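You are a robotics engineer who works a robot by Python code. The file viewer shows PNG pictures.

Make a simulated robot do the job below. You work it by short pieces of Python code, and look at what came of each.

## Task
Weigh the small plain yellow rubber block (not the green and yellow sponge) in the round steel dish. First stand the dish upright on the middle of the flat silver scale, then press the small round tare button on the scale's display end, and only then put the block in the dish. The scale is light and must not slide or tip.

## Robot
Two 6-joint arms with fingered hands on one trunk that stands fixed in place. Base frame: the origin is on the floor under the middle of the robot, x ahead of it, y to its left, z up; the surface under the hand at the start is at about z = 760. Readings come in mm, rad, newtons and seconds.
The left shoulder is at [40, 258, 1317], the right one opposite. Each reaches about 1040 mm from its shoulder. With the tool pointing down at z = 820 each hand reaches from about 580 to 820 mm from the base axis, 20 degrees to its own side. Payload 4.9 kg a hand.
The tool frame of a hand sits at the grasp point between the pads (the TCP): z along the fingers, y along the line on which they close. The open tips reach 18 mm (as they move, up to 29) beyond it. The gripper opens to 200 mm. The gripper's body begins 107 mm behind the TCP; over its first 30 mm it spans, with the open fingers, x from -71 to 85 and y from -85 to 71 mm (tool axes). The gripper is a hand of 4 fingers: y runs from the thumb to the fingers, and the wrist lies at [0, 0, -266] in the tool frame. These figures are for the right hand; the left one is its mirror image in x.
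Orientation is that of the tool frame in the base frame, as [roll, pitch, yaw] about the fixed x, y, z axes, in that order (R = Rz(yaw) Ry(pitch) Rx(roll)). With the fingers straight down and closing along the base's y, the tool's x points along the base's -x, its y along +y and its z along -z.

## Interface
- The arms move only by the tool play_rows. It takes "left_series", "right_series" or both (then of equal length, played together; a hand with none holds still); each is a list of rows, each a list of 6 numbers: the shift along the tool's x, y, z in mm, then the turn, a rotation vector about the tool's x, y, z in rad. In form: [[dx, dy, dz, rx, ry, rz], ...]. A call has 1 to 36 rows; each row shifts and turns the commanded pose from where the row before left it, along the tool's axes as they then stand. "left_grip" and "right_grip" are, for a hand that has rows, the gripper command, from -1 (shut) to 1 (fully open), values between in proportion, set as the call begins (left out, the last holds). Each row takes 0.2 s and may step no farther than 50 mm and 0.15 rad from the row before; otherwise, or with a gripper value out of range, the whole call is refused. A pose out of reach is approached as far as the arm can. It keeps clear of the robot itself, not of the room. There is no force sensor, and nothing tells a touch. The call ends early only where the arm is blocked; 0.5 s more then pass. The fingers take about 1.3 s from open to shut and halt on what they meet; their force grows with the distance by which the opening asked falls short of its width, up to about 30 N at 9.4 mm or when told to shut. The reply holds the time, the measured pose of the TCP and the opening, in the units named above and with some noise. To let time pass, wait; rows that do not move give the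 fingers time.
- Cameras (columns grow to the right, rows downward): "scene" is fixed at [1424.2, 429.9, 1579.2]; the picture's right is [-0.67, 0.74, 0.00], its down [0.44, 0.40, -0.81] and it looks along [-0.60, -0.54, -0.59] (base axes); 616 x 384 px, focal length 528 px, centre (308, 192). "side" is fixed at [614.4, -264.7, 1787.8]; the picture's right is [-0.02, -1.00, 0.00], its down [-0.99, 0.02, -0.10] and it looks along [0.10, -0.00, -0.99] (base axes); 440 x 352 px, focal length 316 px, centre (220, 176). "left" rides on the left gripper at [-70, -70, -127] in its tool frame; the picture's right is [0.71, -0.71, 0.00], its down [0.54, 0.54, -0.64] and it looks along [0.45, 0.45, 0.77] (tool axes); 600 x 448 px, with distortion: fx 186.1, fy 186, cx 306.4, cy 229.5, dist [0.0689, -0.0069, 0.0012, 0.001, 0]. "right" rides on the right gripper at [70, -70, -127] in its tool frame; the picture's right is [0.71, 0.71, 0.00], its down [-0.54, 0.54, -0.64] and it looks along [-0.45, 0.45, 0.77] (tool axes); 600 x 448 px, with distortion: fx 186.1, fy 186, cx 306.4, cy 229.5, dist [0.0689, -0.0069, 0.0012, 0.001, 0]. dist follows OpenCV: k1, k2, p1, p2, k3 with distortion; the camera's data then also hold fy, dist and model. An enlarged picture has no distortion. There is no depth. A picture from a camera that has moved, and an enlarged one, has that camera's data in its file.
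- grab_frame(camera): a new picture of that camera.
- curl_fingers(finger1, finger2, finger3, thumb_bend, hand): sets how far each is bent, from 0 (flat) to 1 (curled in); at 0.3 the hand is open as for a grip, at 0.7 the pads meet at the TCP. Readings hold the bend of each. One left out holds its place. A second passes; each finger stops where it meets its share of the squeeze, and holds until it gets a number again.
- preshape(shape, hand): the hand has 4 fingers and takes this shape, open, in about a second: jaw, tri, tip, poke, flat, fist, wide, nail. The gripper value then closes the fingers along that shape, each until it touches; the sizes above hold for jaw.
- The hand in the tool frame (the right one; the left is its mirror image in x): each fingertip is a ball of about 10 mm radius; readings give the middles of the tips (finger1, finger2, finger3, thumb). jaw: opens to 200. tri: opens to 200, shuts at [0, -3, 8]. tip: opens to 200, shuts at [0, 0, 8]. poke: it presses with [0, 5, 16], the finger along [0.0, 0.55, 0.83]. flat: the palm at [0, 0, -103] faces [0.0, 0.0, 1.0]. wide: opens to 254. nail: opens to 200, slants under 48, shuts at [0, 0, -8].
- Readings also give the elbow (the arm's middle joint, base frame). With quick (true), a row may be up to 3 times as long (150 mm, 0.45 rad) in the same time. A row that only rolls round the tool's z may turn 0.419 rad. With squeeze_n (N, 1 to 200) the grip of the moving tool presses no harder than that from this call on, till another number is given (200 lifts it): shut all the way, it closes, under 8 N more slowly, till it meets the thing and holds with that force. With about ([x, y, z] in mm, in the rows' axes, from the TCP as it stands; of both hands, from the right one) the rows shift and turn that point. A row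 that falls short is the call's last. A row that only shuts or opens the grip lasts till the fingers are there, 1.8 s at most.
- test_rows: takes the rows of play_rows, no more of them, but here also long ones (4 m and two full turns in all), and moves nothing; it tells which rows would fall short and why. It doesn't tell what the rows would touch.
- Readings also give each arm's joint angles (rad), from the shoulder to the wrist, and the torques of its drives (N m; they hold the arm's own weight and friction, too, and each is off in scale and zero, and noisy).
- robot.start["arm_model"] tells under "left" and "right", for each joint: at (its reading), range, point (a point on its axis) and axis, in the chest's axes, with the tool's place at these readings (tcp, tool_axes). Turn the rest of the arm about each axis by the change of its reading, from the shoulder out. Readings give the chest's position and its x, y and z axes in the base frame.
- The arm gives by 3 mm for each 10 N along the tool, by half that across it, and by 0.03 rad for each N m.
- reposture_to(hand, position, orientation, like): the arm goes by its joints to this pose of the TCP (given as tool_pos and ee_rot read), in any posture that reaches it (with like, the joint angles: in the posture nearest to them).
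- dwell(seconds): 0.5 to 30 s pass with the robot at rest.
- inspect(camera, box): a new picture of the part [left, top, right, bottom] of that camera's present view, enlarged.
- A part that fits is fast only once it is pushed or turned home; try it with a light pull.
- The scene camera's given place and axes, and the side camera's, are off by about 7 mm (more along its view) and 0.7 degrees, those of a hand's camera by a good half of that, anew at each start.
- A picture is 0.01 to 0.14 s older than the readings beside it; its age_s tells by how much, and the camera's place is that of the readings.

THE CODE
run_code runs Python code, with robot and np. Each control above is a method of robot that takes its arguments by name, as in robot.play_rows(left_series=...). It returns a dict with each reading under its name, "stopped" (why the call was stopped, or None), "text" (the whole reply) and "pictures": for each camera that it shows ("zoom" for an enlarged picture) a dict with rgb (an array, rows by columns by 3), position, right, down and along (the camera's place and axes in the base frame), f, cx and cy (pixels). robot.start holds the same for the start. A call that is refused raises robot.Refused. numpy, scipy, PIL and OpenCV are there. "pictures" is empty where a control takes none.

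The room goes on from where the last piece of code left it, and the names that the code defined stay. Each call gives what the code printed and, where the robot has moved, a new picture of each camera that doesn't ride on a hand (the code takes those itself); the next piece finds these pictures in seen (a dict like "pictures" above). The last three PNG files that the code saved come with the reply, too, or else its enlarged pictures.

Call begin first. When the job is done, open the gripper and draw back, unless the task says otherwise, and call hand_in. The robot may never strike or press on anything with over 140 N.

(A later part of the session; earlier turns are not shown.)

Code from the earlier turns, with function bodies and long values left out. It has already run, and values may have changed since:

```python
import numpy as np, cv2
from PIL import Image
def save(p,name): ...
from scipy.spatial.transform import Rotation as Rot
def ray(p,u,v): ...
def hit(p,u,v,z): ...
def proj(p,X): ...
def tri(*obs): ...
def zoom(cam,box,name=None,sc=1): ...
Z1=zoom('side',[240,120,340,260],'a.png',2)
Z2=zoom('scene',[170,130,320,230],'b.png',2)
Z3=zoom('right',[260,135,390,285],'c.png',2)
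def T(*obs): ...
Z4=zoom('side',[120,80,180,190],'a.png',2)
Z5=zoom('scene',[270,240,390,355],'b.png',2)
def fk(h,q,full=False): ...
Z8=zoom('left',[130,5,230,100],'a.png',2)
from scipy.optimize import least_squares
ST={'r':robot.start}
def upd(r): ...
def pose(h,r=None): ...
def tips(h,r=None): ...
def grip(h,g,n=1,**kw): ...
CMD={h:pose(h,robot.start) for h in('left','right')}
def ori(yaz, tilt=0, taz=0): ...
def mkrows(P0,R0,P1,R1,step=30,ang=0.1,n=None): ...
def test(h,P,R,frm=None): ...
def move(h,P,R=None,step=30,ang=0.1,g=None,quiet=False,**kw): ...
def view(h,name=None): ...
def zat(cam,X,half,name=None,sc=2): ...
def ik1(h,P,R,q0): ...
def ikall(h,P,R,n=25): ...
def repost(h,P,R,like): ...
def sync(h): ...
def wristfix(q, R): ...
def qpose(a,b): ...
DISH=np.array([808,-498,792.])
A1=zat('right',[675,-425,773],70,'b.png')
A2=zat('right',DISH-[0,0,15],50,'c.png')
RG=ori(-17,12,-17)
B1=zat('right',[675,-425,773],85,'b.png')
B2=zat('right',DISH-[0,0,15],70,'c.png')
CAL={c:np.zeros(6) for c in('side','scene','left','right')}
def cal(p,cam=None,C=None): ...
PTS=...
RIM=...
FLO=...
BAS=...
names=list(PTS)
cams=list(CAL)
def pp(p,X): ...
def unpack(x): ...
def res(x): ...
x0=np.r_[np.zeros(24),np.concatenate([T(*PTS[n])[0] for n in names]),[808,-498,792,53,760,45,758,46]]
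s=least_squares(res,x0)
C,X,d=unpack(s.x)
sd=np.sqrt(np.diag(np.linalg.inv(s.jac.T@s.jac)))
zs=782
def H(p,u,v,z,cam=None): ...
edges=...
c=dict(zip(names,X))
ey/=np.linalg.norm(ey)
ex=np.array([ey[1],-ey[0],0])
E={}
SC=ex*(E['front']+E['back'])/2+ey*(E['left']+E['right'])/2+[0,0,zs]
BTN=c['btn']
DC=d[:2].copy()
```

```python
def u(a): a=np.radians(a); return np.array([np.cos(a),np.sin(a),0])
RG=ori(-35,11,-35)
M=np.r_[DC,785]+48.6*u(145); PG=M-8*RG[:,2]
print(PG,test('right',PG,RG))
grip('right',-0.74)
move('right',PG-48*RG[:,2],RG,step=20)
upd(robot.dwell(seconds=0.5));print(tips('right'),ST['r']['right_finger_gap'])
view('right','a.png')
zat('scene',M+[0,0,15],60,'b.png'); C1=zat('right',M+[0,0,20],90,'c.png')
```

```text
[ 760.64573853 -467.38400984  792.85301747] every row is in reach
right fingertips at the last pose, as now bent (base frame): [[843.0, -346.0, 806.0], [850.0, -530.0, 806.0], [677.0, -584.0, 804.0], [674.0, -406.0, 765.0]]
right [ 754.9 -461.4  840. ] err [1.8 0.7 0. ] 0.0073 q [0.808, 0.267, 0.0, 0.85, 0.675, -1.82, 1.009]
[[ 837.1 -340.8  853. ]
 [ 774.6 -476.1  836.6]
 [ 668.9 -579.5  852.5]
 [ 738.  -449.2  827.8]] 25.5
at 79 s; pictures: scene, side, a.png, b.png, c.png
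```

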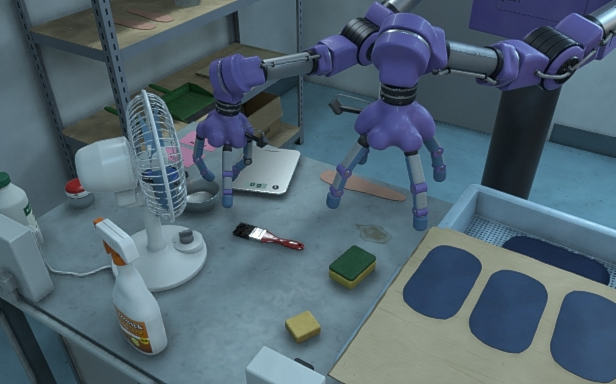

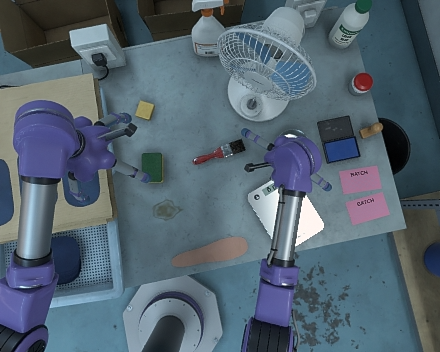

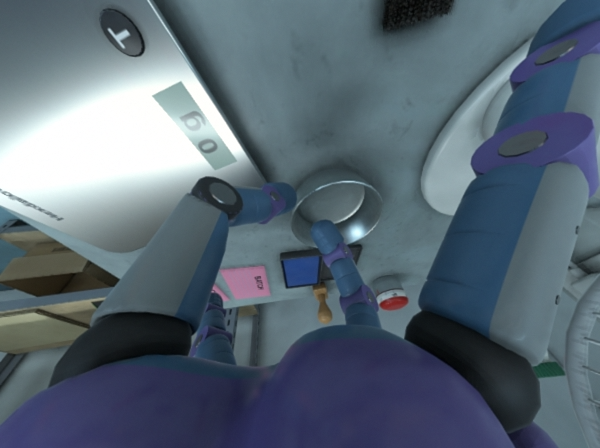

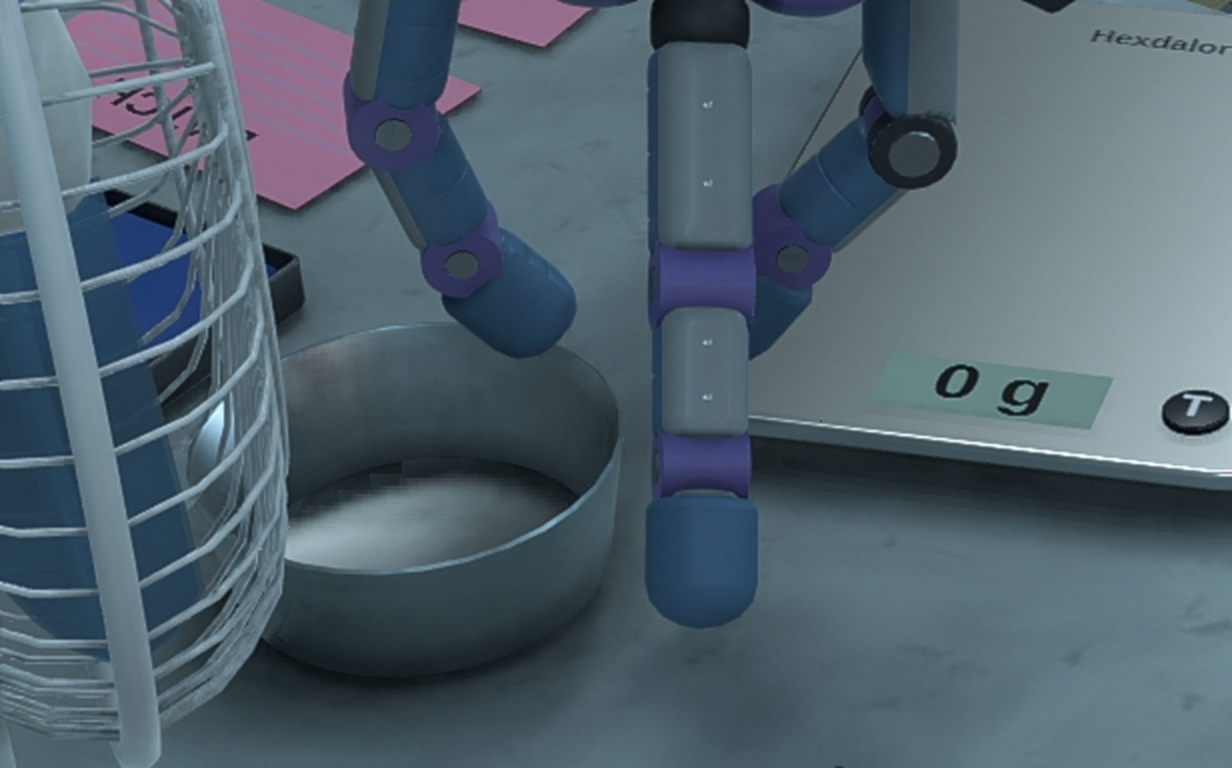

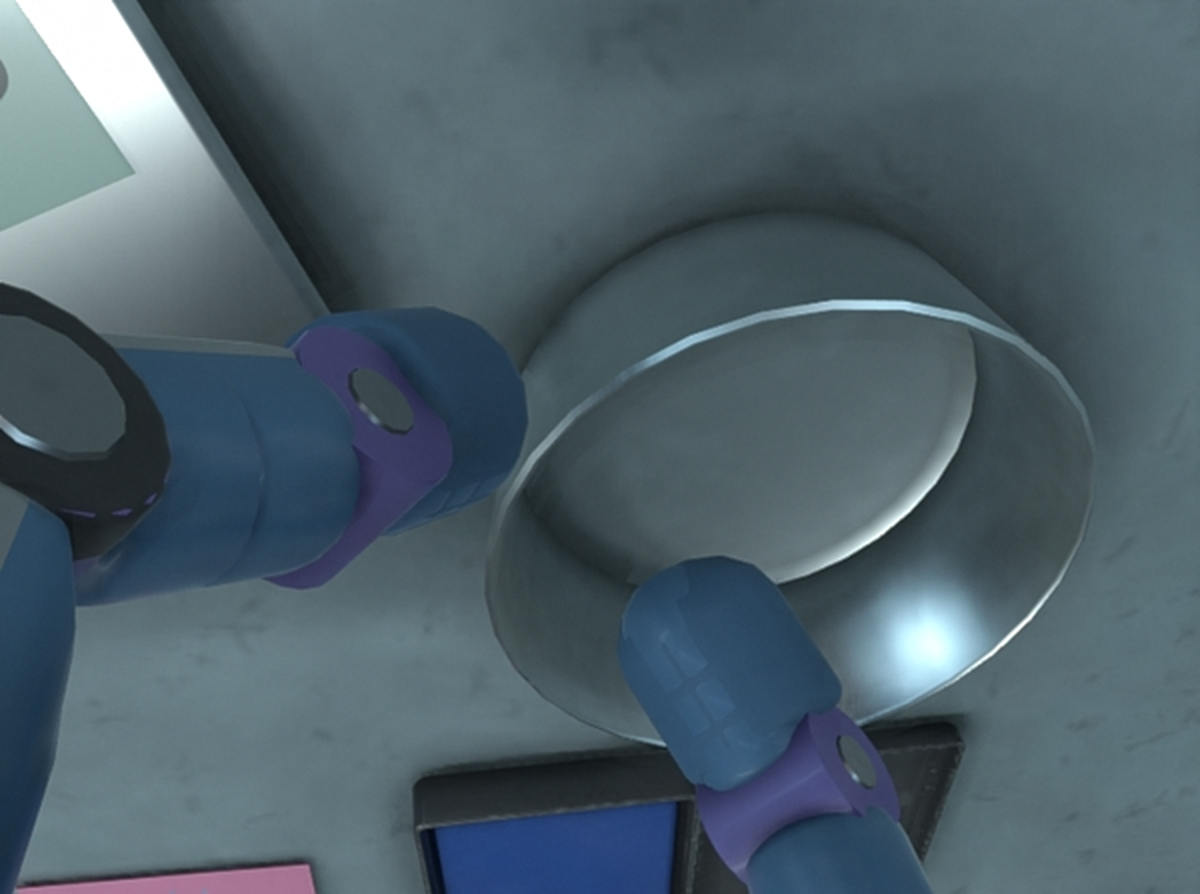

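```python
C1['cam']='right'
RIM.append((C1,[(487,570),(510,490),(580,410),(660,356),(760,317),(870,303),(980,325),(1055,375),(1092,455),(1070,560),(990,655),(900,708),(600,728),(520,670)]))
FLO.append((C1,[(525,492),(560,548),(800,579),(880,540),(950,470),(975,390)]))
BAS.append((C1,[(590,287),(660,241),(730,217),(800,211),(880,231),(940,270)]))
PTS['c1'].append((C1,135,173))
s=least_squares(res,s.x);C,X,d=unpack(s.x);CAL.update(C)
sd=np.sqrt(np.diag(np.linalg.inv(s.jac.T@s.jac)))
print('rms',np.sqrt(np.mean(s.fun**2)));print({c:C[c].round(4) for c in C})
for n,P,e in zip(names,X,sd[24:].tolist()[2::3]): print(n,P.round(1),round(e,1))
print('dish',d.round(1),sd[-8:].round(1))
```

```text
rms 0.49788193854446944
{'side': array([-0.2219, -1.5121, -2.5599, -0.0052, -0.003 ,  0.0041]), 'scene': array([ 9.5410e-01,  1.4781e+00, -7.9734e+00,  6.9000e-03,  1.9000e-03,
        7.8000e-03]), 'left': array([ 2.4892e+00,  1.3780e-01,  9.8780e-01, -8.0000e-04,  3.0000e-03,
        1.6000e-03]), 'right': array([ 1.1870e+00, -1.3060e-01,  2.5329e+00, -5.0000e-04, -6.0000e-04,
       -2.0000e-03])}
btn [ 643.  -379.7  780.9] 2.1
c1 [ 695.5 -446.9  779.7] 2.0
c2 [ 674.9 -458.8  779.7] 2.0
c3 [ 645.4 -407.2  779.7] 2.0
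c4 [ 665.9 -395.4  779.7] 2.0
k1 [ 722.2 -653.   763. ] 2.2
k2 [ 647.4 -662.7  762.7] 2.2
k3 [ 620.7 -667.7  762.8] 2.2
k4 [ 547.2 -686.9  762.7] 2.3
b1 [967.1  -6.7 782.4] 2.3
b2 [952.7 -50.7 782.4] 2.3
b3 [904.  -34.7 782.4] 2.3
b4 [917.9   9.2 782.4] 2.3
dish [ 803.2 -496.5  801.4   53.1  765.7   44.7  762.3   45.6] [0.7 0.4 1.9 0.2 2.1 0.7 2.2 0.6]
at 79 s; pictures: none, as the robot has not moved
```

```python
DC=d[:2].copy()
M=np.r_[DC,783.5]+49.2*u(145); PG=M-8*RG[:,2]
move('right',PG-20*RG[:,2],RG,step=10)
move('right',PG,RG,step=6)
upd(robot.dwell(seconds=0.5));tp=tips('right');print(tp,ST['r']['right_finger_gap'],[np.linalg.norm(t[:2]-DC).round(1) for t in tp], M,(tp[1]+tp[3])/2)
zat('scene',M+[0,0,15],60,'b.png'); C2=zat('right',M+[10,0,10],110,'c.png')
```

```text
right [ 759.6 -466.8  810.5] err [ 1.1 -1.6 -0.5] 0.0062 q [0.831, 0.262, 0.0, 0.738, 0.613, -1.698, 0.942]
right [ 762.4 -468.4  792.3] err [ 0.8 -1.   0.9] 0.0054 q [0.859, 0.257, 0.0, 0.646, 0.567, -1.609, 0.899]
[[ 844.9 -347.1  805.4]
 [ 782.4 -482.4  789. ]
 [ 676.7 -585.8  804.9]
 [ 745.8 -455.5  780.1]] 25.5 [np.float64(155.1), np.float64(25.1), np.float64(154.8), np.float64(70.5)] [ 762.88221786 -468.29026603  783.5       ] [ 764.1  -468.95  784.55]
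at 82 s; pictures: scene, side, b.png, c.png
```

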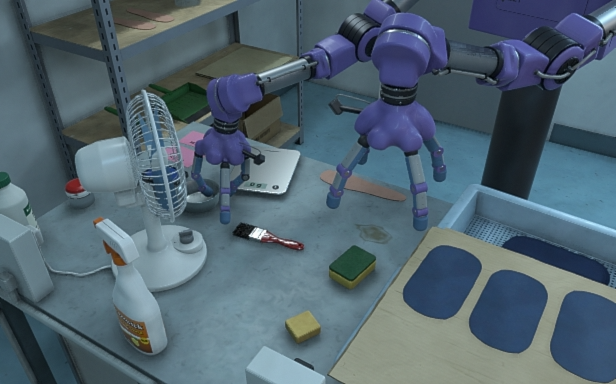

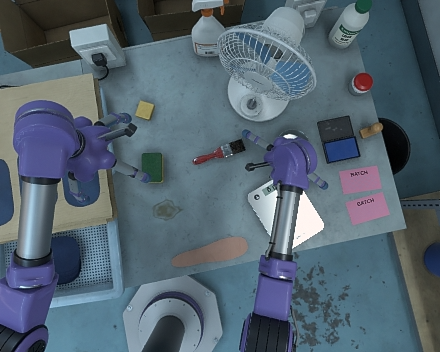

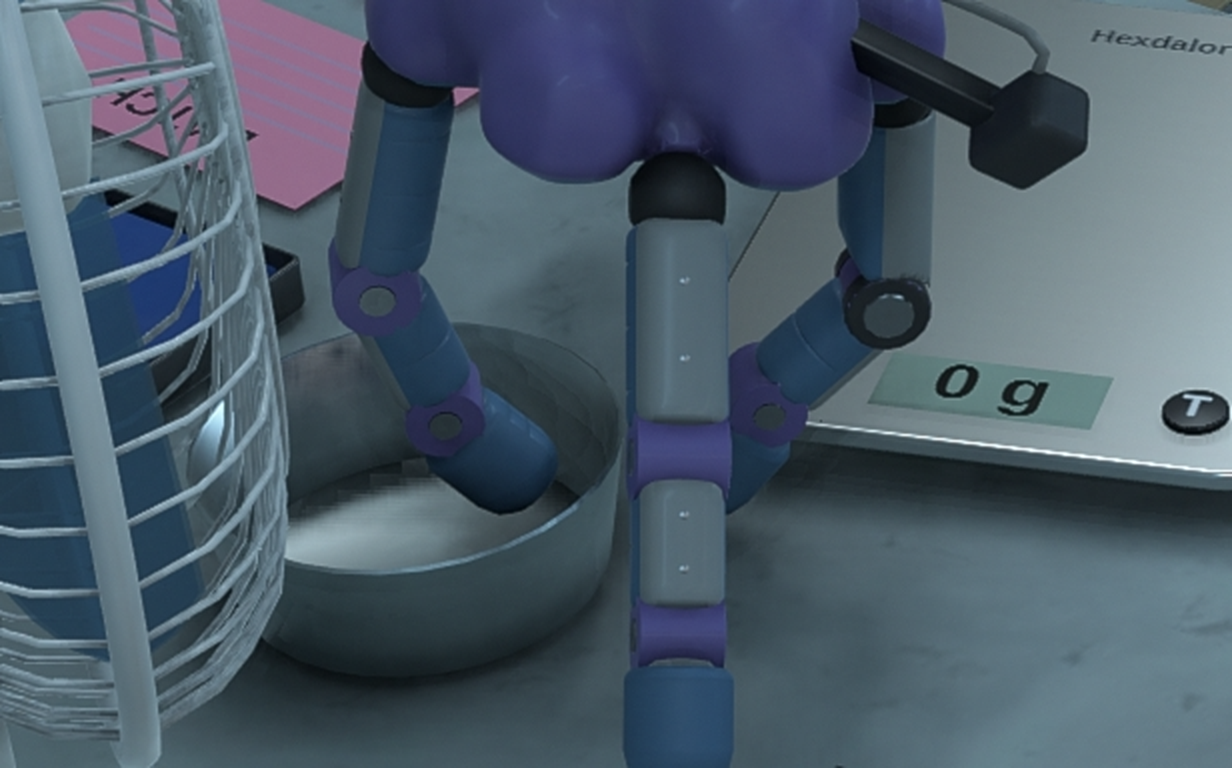

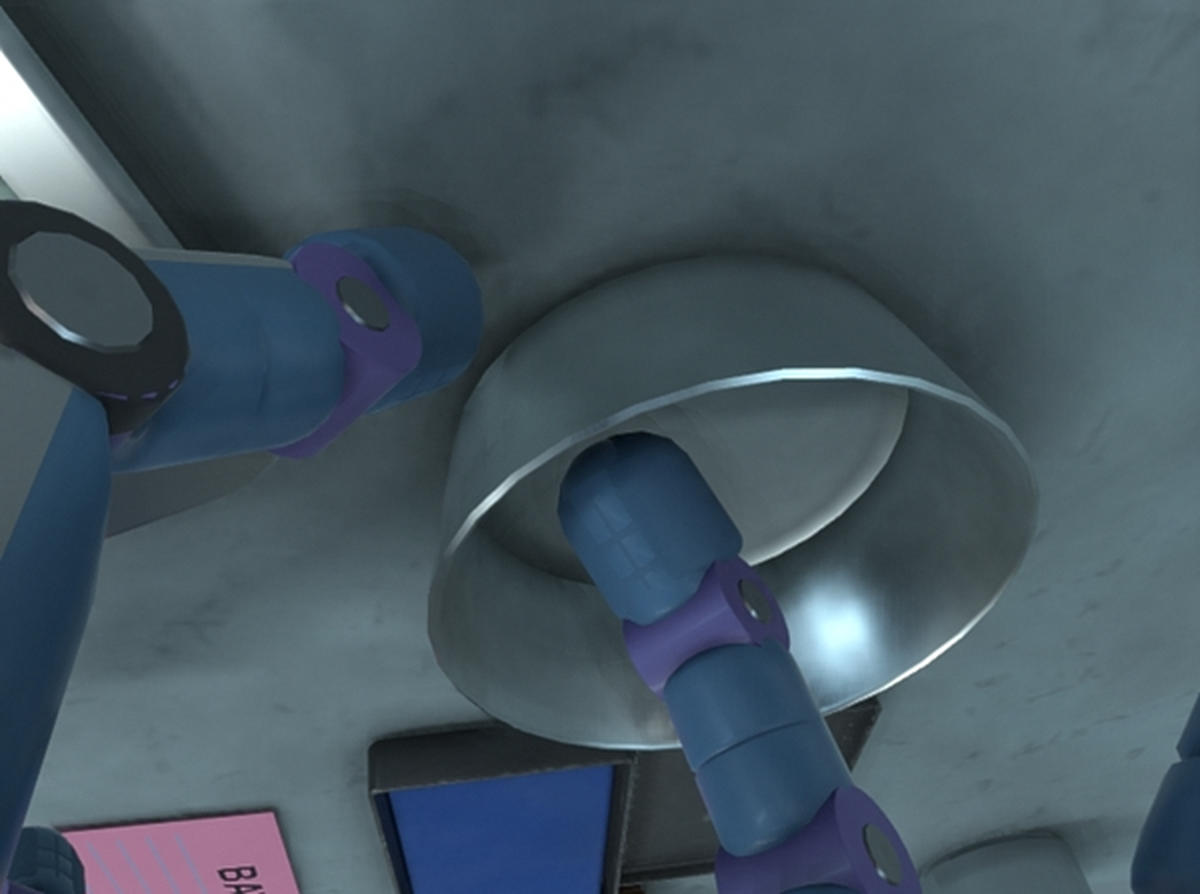

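```python
r=grip('right',-0.9,squeeze_n=25)
r=grip('right',-1); r=upd(robot.dwell(seconds=0.6))
print(r['right_finger_gap'],r['right_fingertips'],r['right_tool_pos'])
zat('scene',M+[0,0,15],60,'a.png',1)
move('right',PG+[0,0,15],step=4)
r=upd(robot.dwell(seconds=0.6));print(r['right_finger_gap'],r['right_fingertips'])
zat('scene',M+[0,0,15],60,'b.png',1); C3=zat('right',M+[10,0,25],110,'c.png')
```

```text
11.0 [[119.6, 0.3, 5.4], [-0.2, 8.8, 4.7], [-116.5, 0.3, 5.1], [-0.4, -8.6, 4.9]] [762.6, -468.2, 792.1]
right [ 761.6 -467.4  806.6] err [-0.   0.   0.2] 0.0043 q [0.852, 0.26, 0.0, 0.695, 0.593, -1.665, 0.925]
10.7 [[119.3, -0.4, 5.9], [-0.2, 8.8, 4.7], [-116.0, 0.6, 6.4], [-0.4, -8.6, 4.9]]
at 86 s; pictures: scene, side, a.png, b.png, c.png
```

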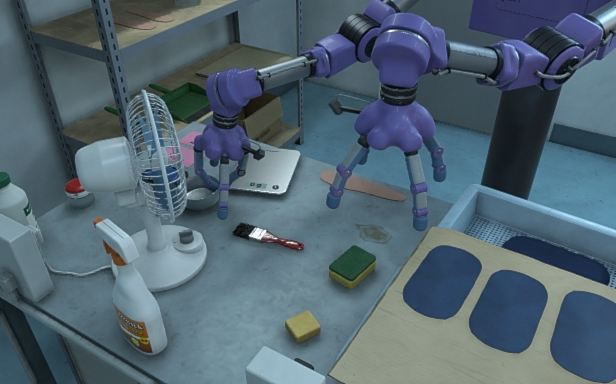

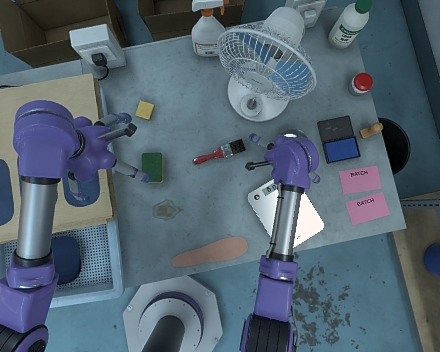

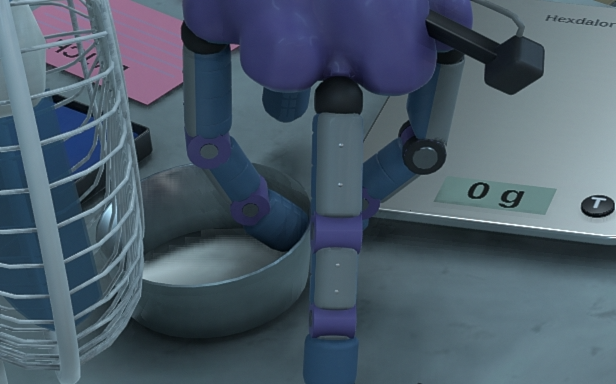

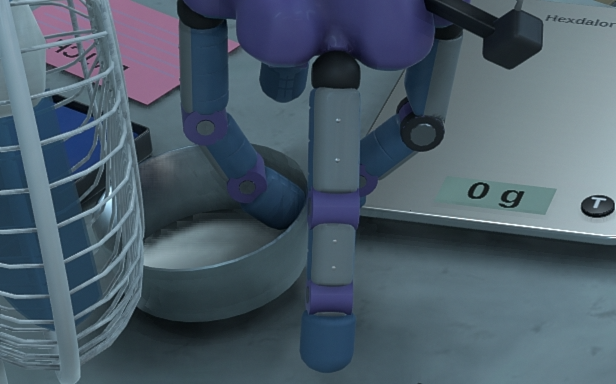

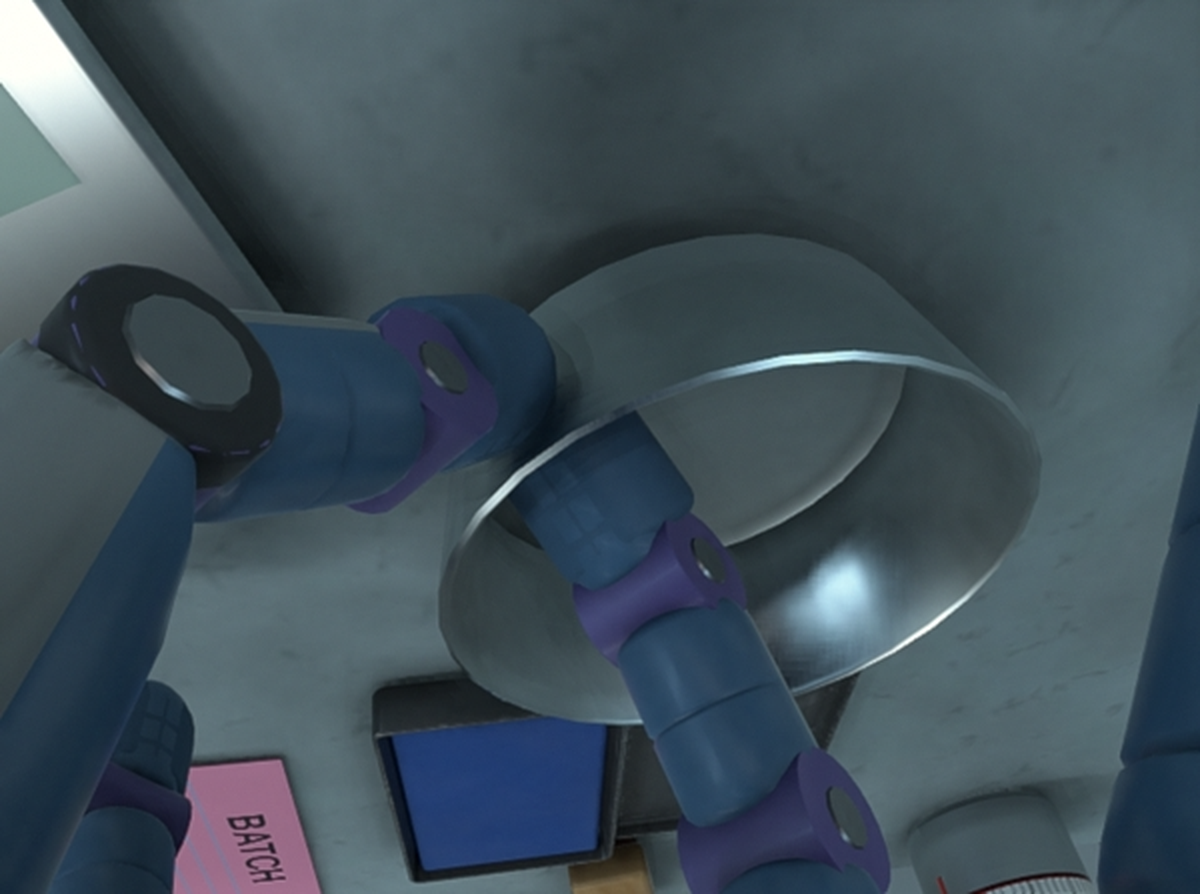

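```python
move('right',PG+[0,0,60],step=8)
r=upd(robot.dwell(seconds=0.5));print(r['right_finger_gap'],r['right_fingertips'])
SC=np.array([595.7,-469.7,779.7])
OFF=PG[:2]-DC
PP=np.r_[SC[:2]+OFF,PG[2]+17.4]
print(test('right',PP,RG))
move('right',PP+[0,0,40],step=12)
r=upd(robot.dwell(seconds=0.6));print(r['right_finger_gap'],r['right_fingertips'])
D1=zat('scene',SC+[0,0,30],60,'a.png',2); D2=zat('side',SC+[0,0,30],55,'b.png',2); D3=zat('right',SC+[0,0,60],110,'c.png')
```

```text
right [ 761.3 -465.9  851.2] err [-0.3  1.5 -0.2] 0.004 q [0.841, 0.272, 0.0, 0.82, 0.674, -1.822, 0.998]
10.7 [[119.3, -0.4, 5.9], [-0.2, 8.8, 4.7], [-116.0, 0.6, 6.4], [-0.4, -8.6, 4.9]]
every row is in reach
right fingertips at the last pose, as now bent (base frame): [[624.0, -344.0, 804.0], [562.0, -446.0, 808.0], [489.0, -536.0, 804.0], [549.0, -437.0, 804.0]]
right [ 555.1 -442.   848.4] err [ 1.  -1.4 -0.4] 0.0026 q [0.178, 0.492, 0.0, 1.77, 1.182, -2.225, 1.47]
10.7 [[116.3, 0.1, 6.9], [-0.2, 8.8, 4.7], [-116.0, 0.6, 6.4], [0.0, -8.3, 5.1]]
at 93 s; pictures: scene, side, a.png, b.png, c.png
```

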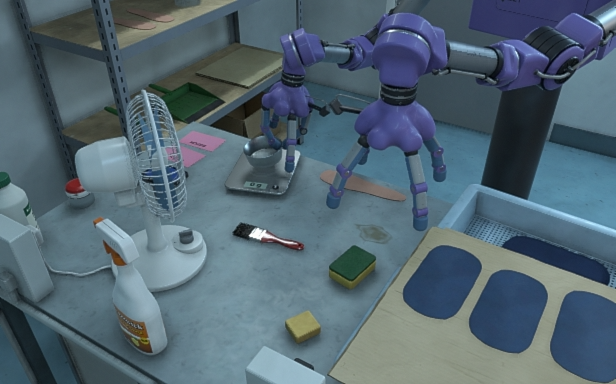

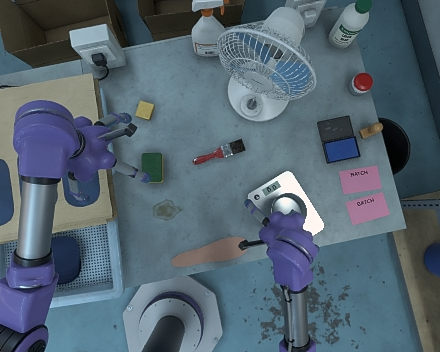

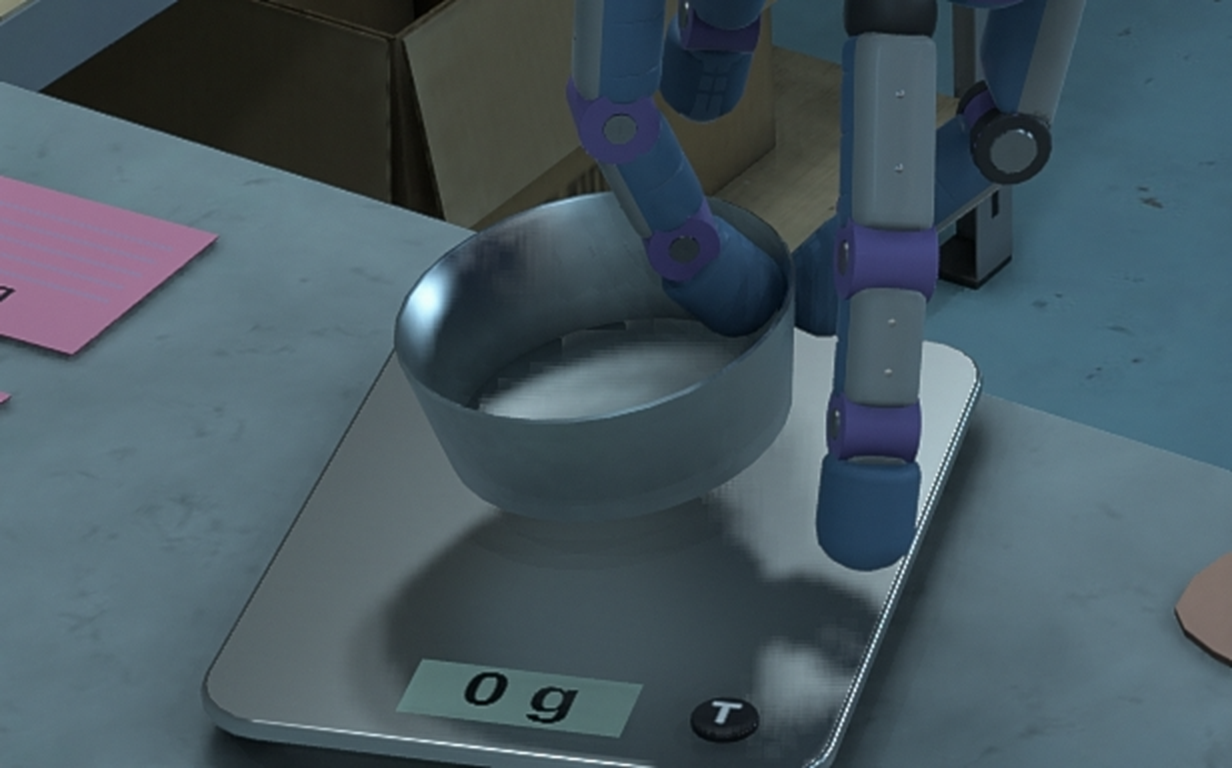

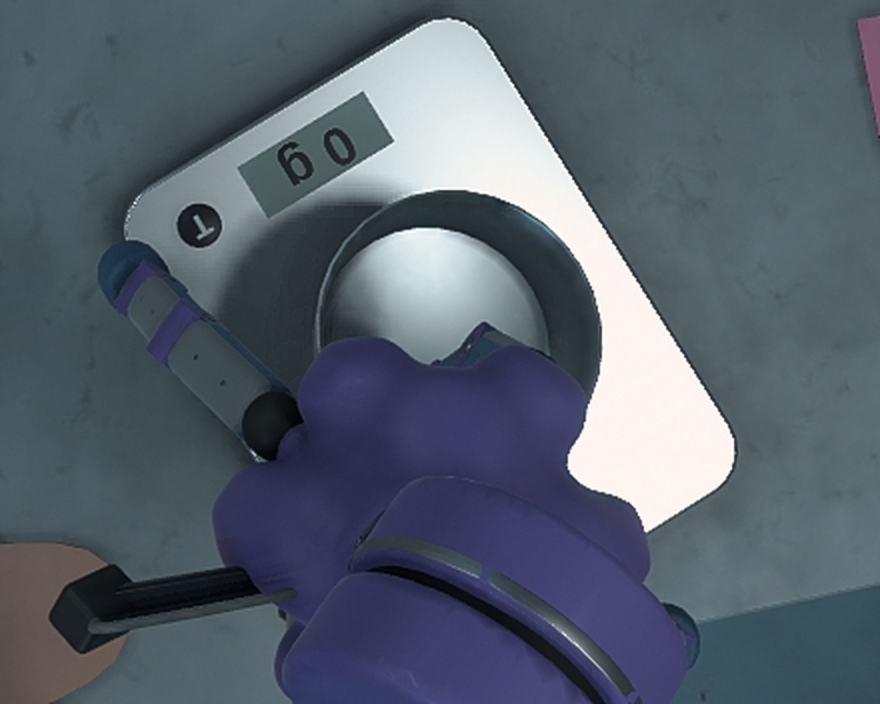

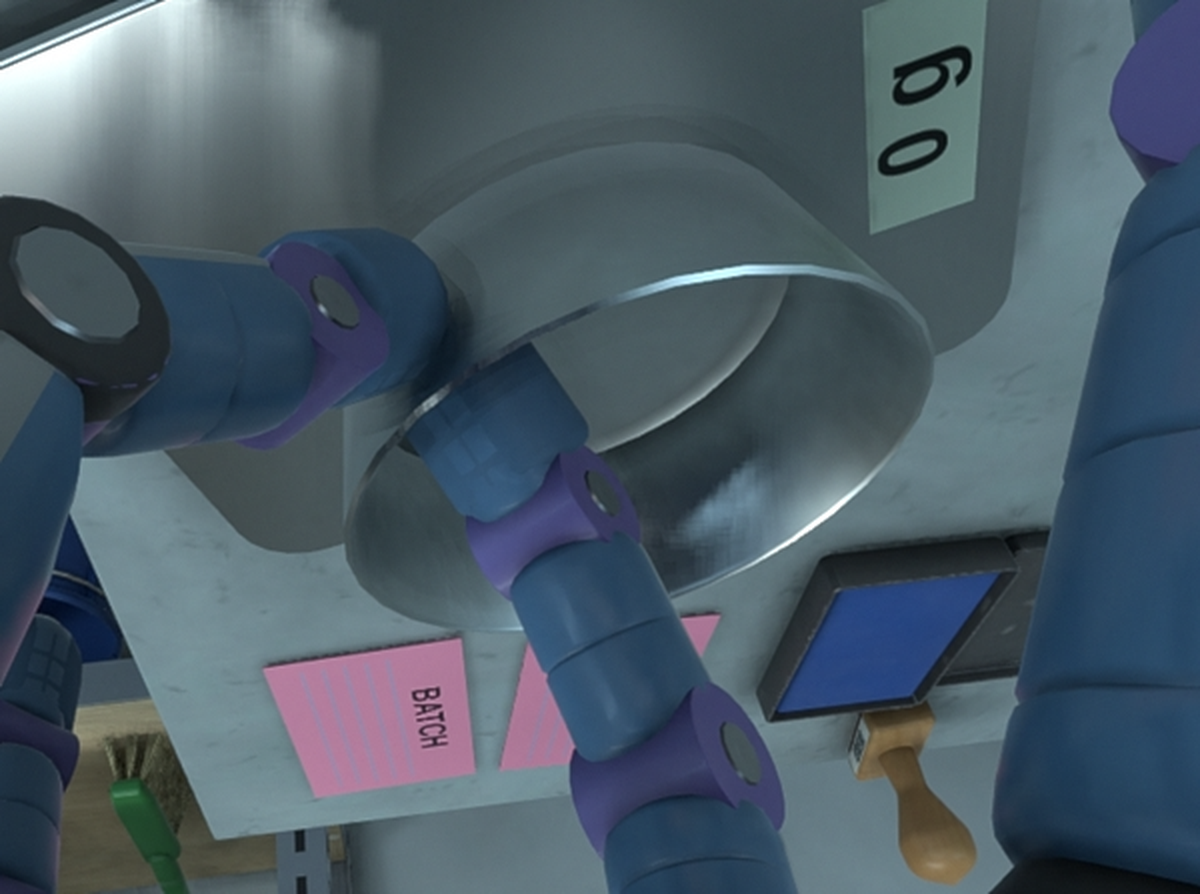

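```python
D1['cam']='scene';D2['cam']='side';D3['cam']='right'
def fitrim(obs,x0,rad=53.1):
    def f(x):
        n=np.array([x[3],x[4],1]);n/=np.linalg.norm(n);out=[]
        for p,l in obs:
            q=cal(p)
            for a,b in l:
                o,dd=ray(q,a/2,b/2);P=o+dd*((x[:3]-o)@n)/(dd@n);out.append(np.linalg.norm(P-x[:3])-rad)
        return out
    s=least_squares(f,x0,x_scale=[1,1,1,.02,.02]);n=np.array([s.x[3],s.x[4],1]);n/=np.linalg.norm(n)
    print('rim',s.x[:3].round(1),'n',n.round(3),'tilt',np.degrees(np.arccos(n[2])).round(1),'rms',np.sqrt(np.mean(s.fun**2)).round(2));return s.x[:3],n
cr,n=fitrim([(D1,[(396,335),(425,272),(500,220),(590,194),(740,205),(792,270),(750,352),(660,403),(560,423),(470,410),(415,378)]),
(D2,[(316,330),(340,245),(400,200),(455,190),(540,220),(590,280),(601,345)]),
(D3,[(346,545),(370,470),(425,405),(520,342),(620,298),(750,269),(850,276),(915,318),(934,370),(895,455),(800,537),(700,585),(500,630),(410,615),(362,583)])],[595,-470,855,0,0])
print('base centre',(cr-39*n).round(1))
```

```text
rim [ 599.3 -466.7  850.5] n [ 0.123 -0.059  0.991] tilt 7.9 rms 0.72
base centre [ 594.5 -464.4  811.9]
at 93 s; pictures: none, as the robot has not moved
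```

```python
bc=cr-39*n
Pm,Rm=pose('right')
bc_t=Rm.T@(bc-Pm); n_t=Rm.T@n
ax=np.cross(n,[0,0,1]); RL=Rot.from_rotvec(ax/np.linalg.norm(ax)*np.arccos(n[2])).as_matrix()@Rm
PL=SC-RL@bc_t; print(PL, test('right',PL,RL))
move('right',PL+[0,0,30],RL,step=5,ang=0.03)
move('right',PL+[0,0,6],RL,step=5)
r=upd(robot.dwell(seconds=0.6));print(tips('right'))
D1=zat('scene',SC+[0,0,20],60,'a.png',2); D2=zat('side',SC+[0,0,20],55,'b.png',2); D3=zat('right',SC+[0,0,25],110,'c.png')
```

```text
[ 552.17858848 -445.50996809  809.83430875] every row is in reach
right fingertips at the last pose, as now bent (base frame): [[621.0, -353.0, 806.0], [560.0, -451.0, 809.0], [488.0, -542.0, 802.0], [548.0, -442.0, 804.0]]
right [ 553.4 -446.6  840.3] err [ 1.2 -1.1  0.5] 0.0059 q [0.068, 0.518, 0.0, 1.855, 1.002, -1.995, 1.386]
right [ 552.9 -445.9  815.4] err [ 0.7 -0.4 -0.4] 0.0041 q [0.052, 0.487, 0.0, 1.817, 0.935, -1.927, 1.333]
[[ 621.7 -352.1  812.2]
 [ 560.8 -451.8  813.9]
 [ 488.2 -542.2  806.6]
 [ 547.8 -442.2  808.1]]
at 96 s; pictures: scene, side, a.png, b.png, c.png
```

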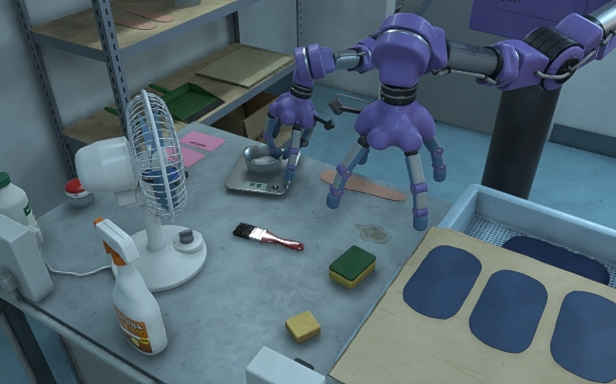

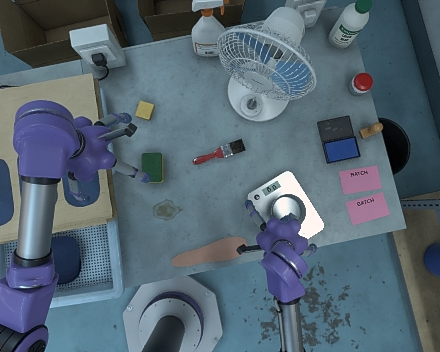

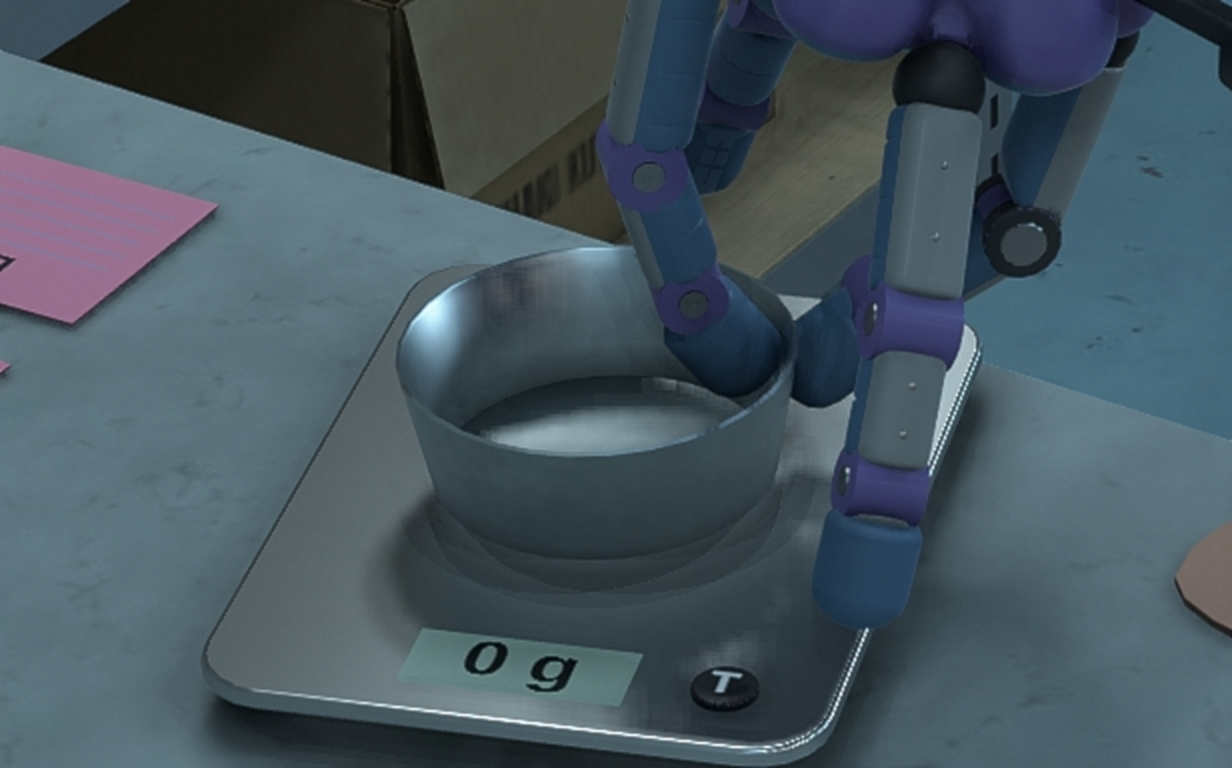

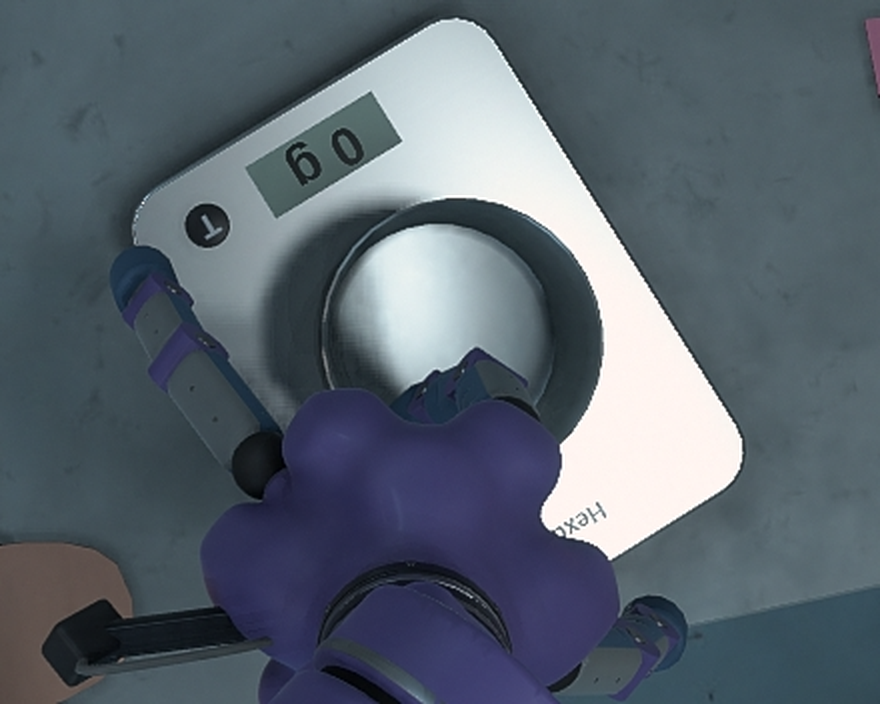

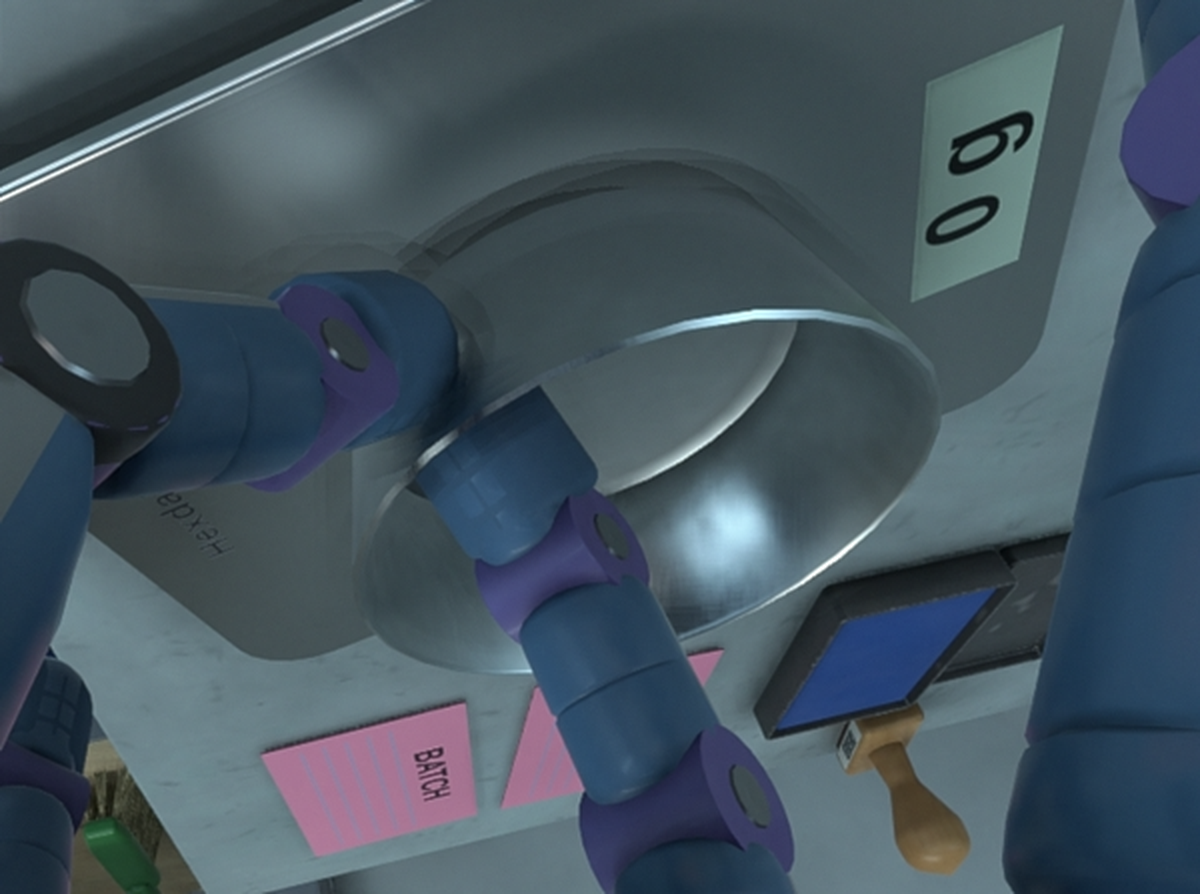

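```python
DISP=np.array([670.4,-427,779.7])
def disp(cam='scene'):
    p=robot.grab_frame(camera=cam)['pictures'][cam]; uu,vv=proj(cal(p,cam),DISP)[0]
    z=zoom(cam,[uu-32,vv-20,uu+32,vv+20]); q=cal(z,cam)
    Q=np.array([[674.9,-458.8,779.7],[645.4,-407.2,779.7],[665.9,-395.4,779.7],[695.5,-446.9,779.7]])
    Hm=cv2.getPerspectiveTransform(pp(q,Q).astype(np.float32),np.float32([[20,15],[220,15],[220,95],[20,95]]))
    return cv2.warpPerspective(np.asarray(z['rgb']).astype(np.uint8),Hm,(240,110))
def dd(a,b):
    f=lambda x:(lambda g:g/np.median(g))(cv2.GaussianBlur(x[20:90,25:215].mean(2),(0,0),2))
    return float(np.mean(np.abs(f(a)-f(b))>0.25))
def strip(l,name='a.png'):
    l=list(l)
    while len(l)%4: l.append(l[0]*0)
    Image.fromarray(np.vstack([np.hstack(l[i:i+4]) for i in range(0,len(l),4)])).save(name)
d0=disp();L=[d0]
for h in (4,2.5,1,0,-1,-2):
    move('right',PL+[0,0,h],RL); upd(robot.dwell(seconds=0.6))
    L.append(disp()); e=dd(d0,L[-1]); print(h,e)
    if e>0.03: break
strip(L); zat('scene',SC+[0,0,20],60,'b.png',2);
```

```text
right [ 554.  -444.9  814.8] err [1.8 0.6 1. ] 0.005 q [0.052, 0.487, 0.0, 1.815, 0.932, -1.922, 1.33]
4 0.0
right [ 552.2 -444.9  812.8] err [0.  0.6 0.5] 0.0049 q [0.049, 0.483, 0.0, 1.817, 0.929, -1.918, 1.328]
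2.5 0.0
right [ 553.3 -445.6  811.5] err [ 1.1 -0.1  0.7] 0.004 q [0.051, 0.483, 0.0, 1.812, 0.925, -1.913, 1.323]
1 0.0
right [ 553.1 -445.6  811.3] err [ 0.9 -0.1  1.5] 0.004 q [0.051, 0.483, 0.0, 1.812, 0.923, -1.913, 1.323]
0 0.0
right [ 552.4 -445.6  810. ] err [ 0.2 -0.1  1.2] 0.004 q [0.049, 0.482, 0.0, 1.806, 0.92, -1.908, 1.319]
-1 0.3239097744360902
at 101 s; pictures: scene, side, a.png, b.png
```

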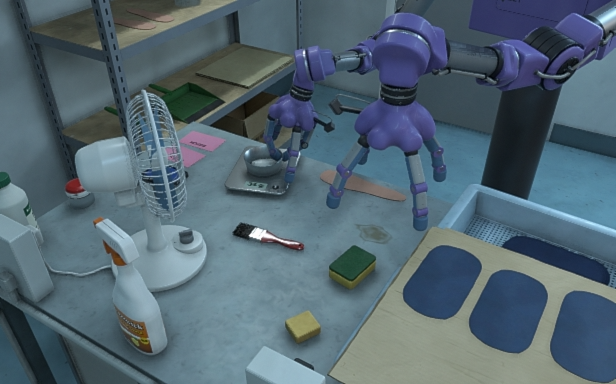

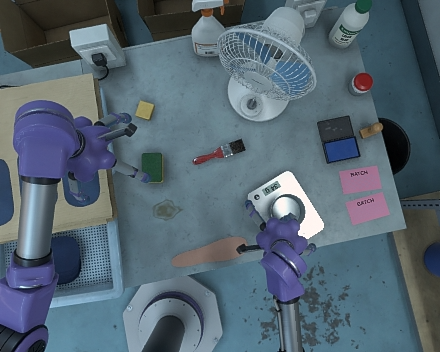

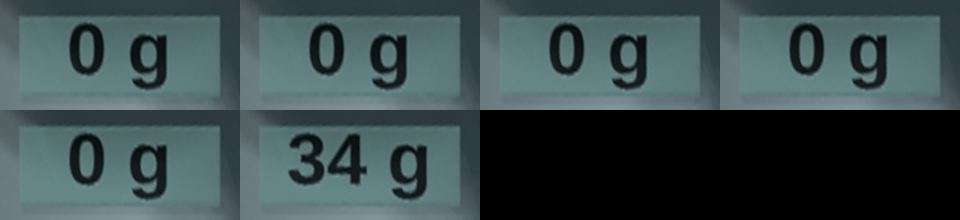

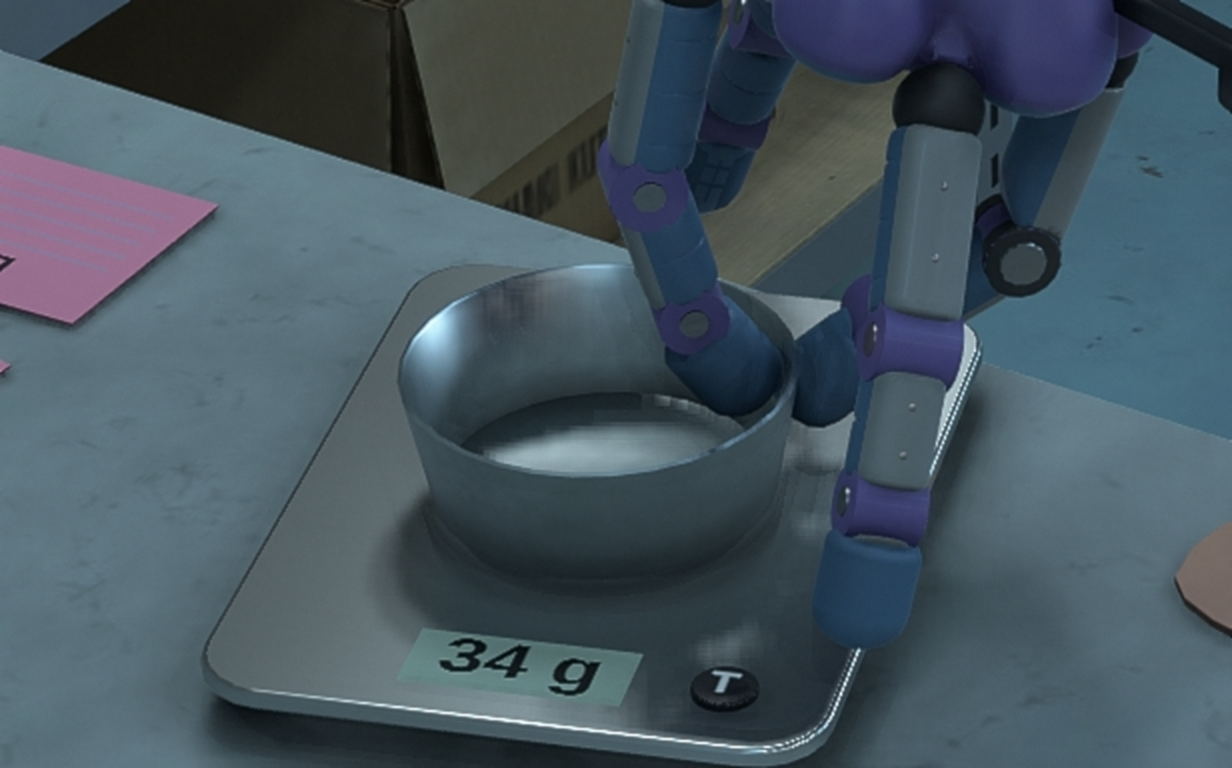

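```python
r=grip('right',-0.76); r=upd(robot.dwell(seconds=1.0)); print(r['right_finger_gap'],tips('right'))
L=[disp()]; zat('scene',SC+[0,0,20],60,'b.png',1)
P0=CMD['right'][0]
move('right',P0-45*RG[:,2],step=7); L.append(disp())
move('right',P0-45*RG[:,2]+[-10,30,50],step=20)
upd(robot.dwell(seconds=1.0)); L.append(disp()); strip(L)
E1=zat('scene',SC+[0,0,20],60,'c.png',2)
```

```text
24.4 [[ 633.  -324.2  825.9]
 [ 571.5 -459.1  810. ]
 [ 464.7 -562.7  818.2]
 [ 537.4 -434.7  795.5]]
right [ 546.  -440.8  854.3] err [ 0.9 -0.2  1.3] 0.0048 q [0.056, 0.536, 0.0, 1.908, 1.042, -2.042, 1.435]
right [ 533.7 -411.4  903.5] err [-1.4 -0.8  0.5] 0.0061 q [0.094, 0.499, 0.0, 2.026, 1.166, -2.292, 1.606]
at 107 s; pictures: scene, side, b.png, a.png, c.png
```

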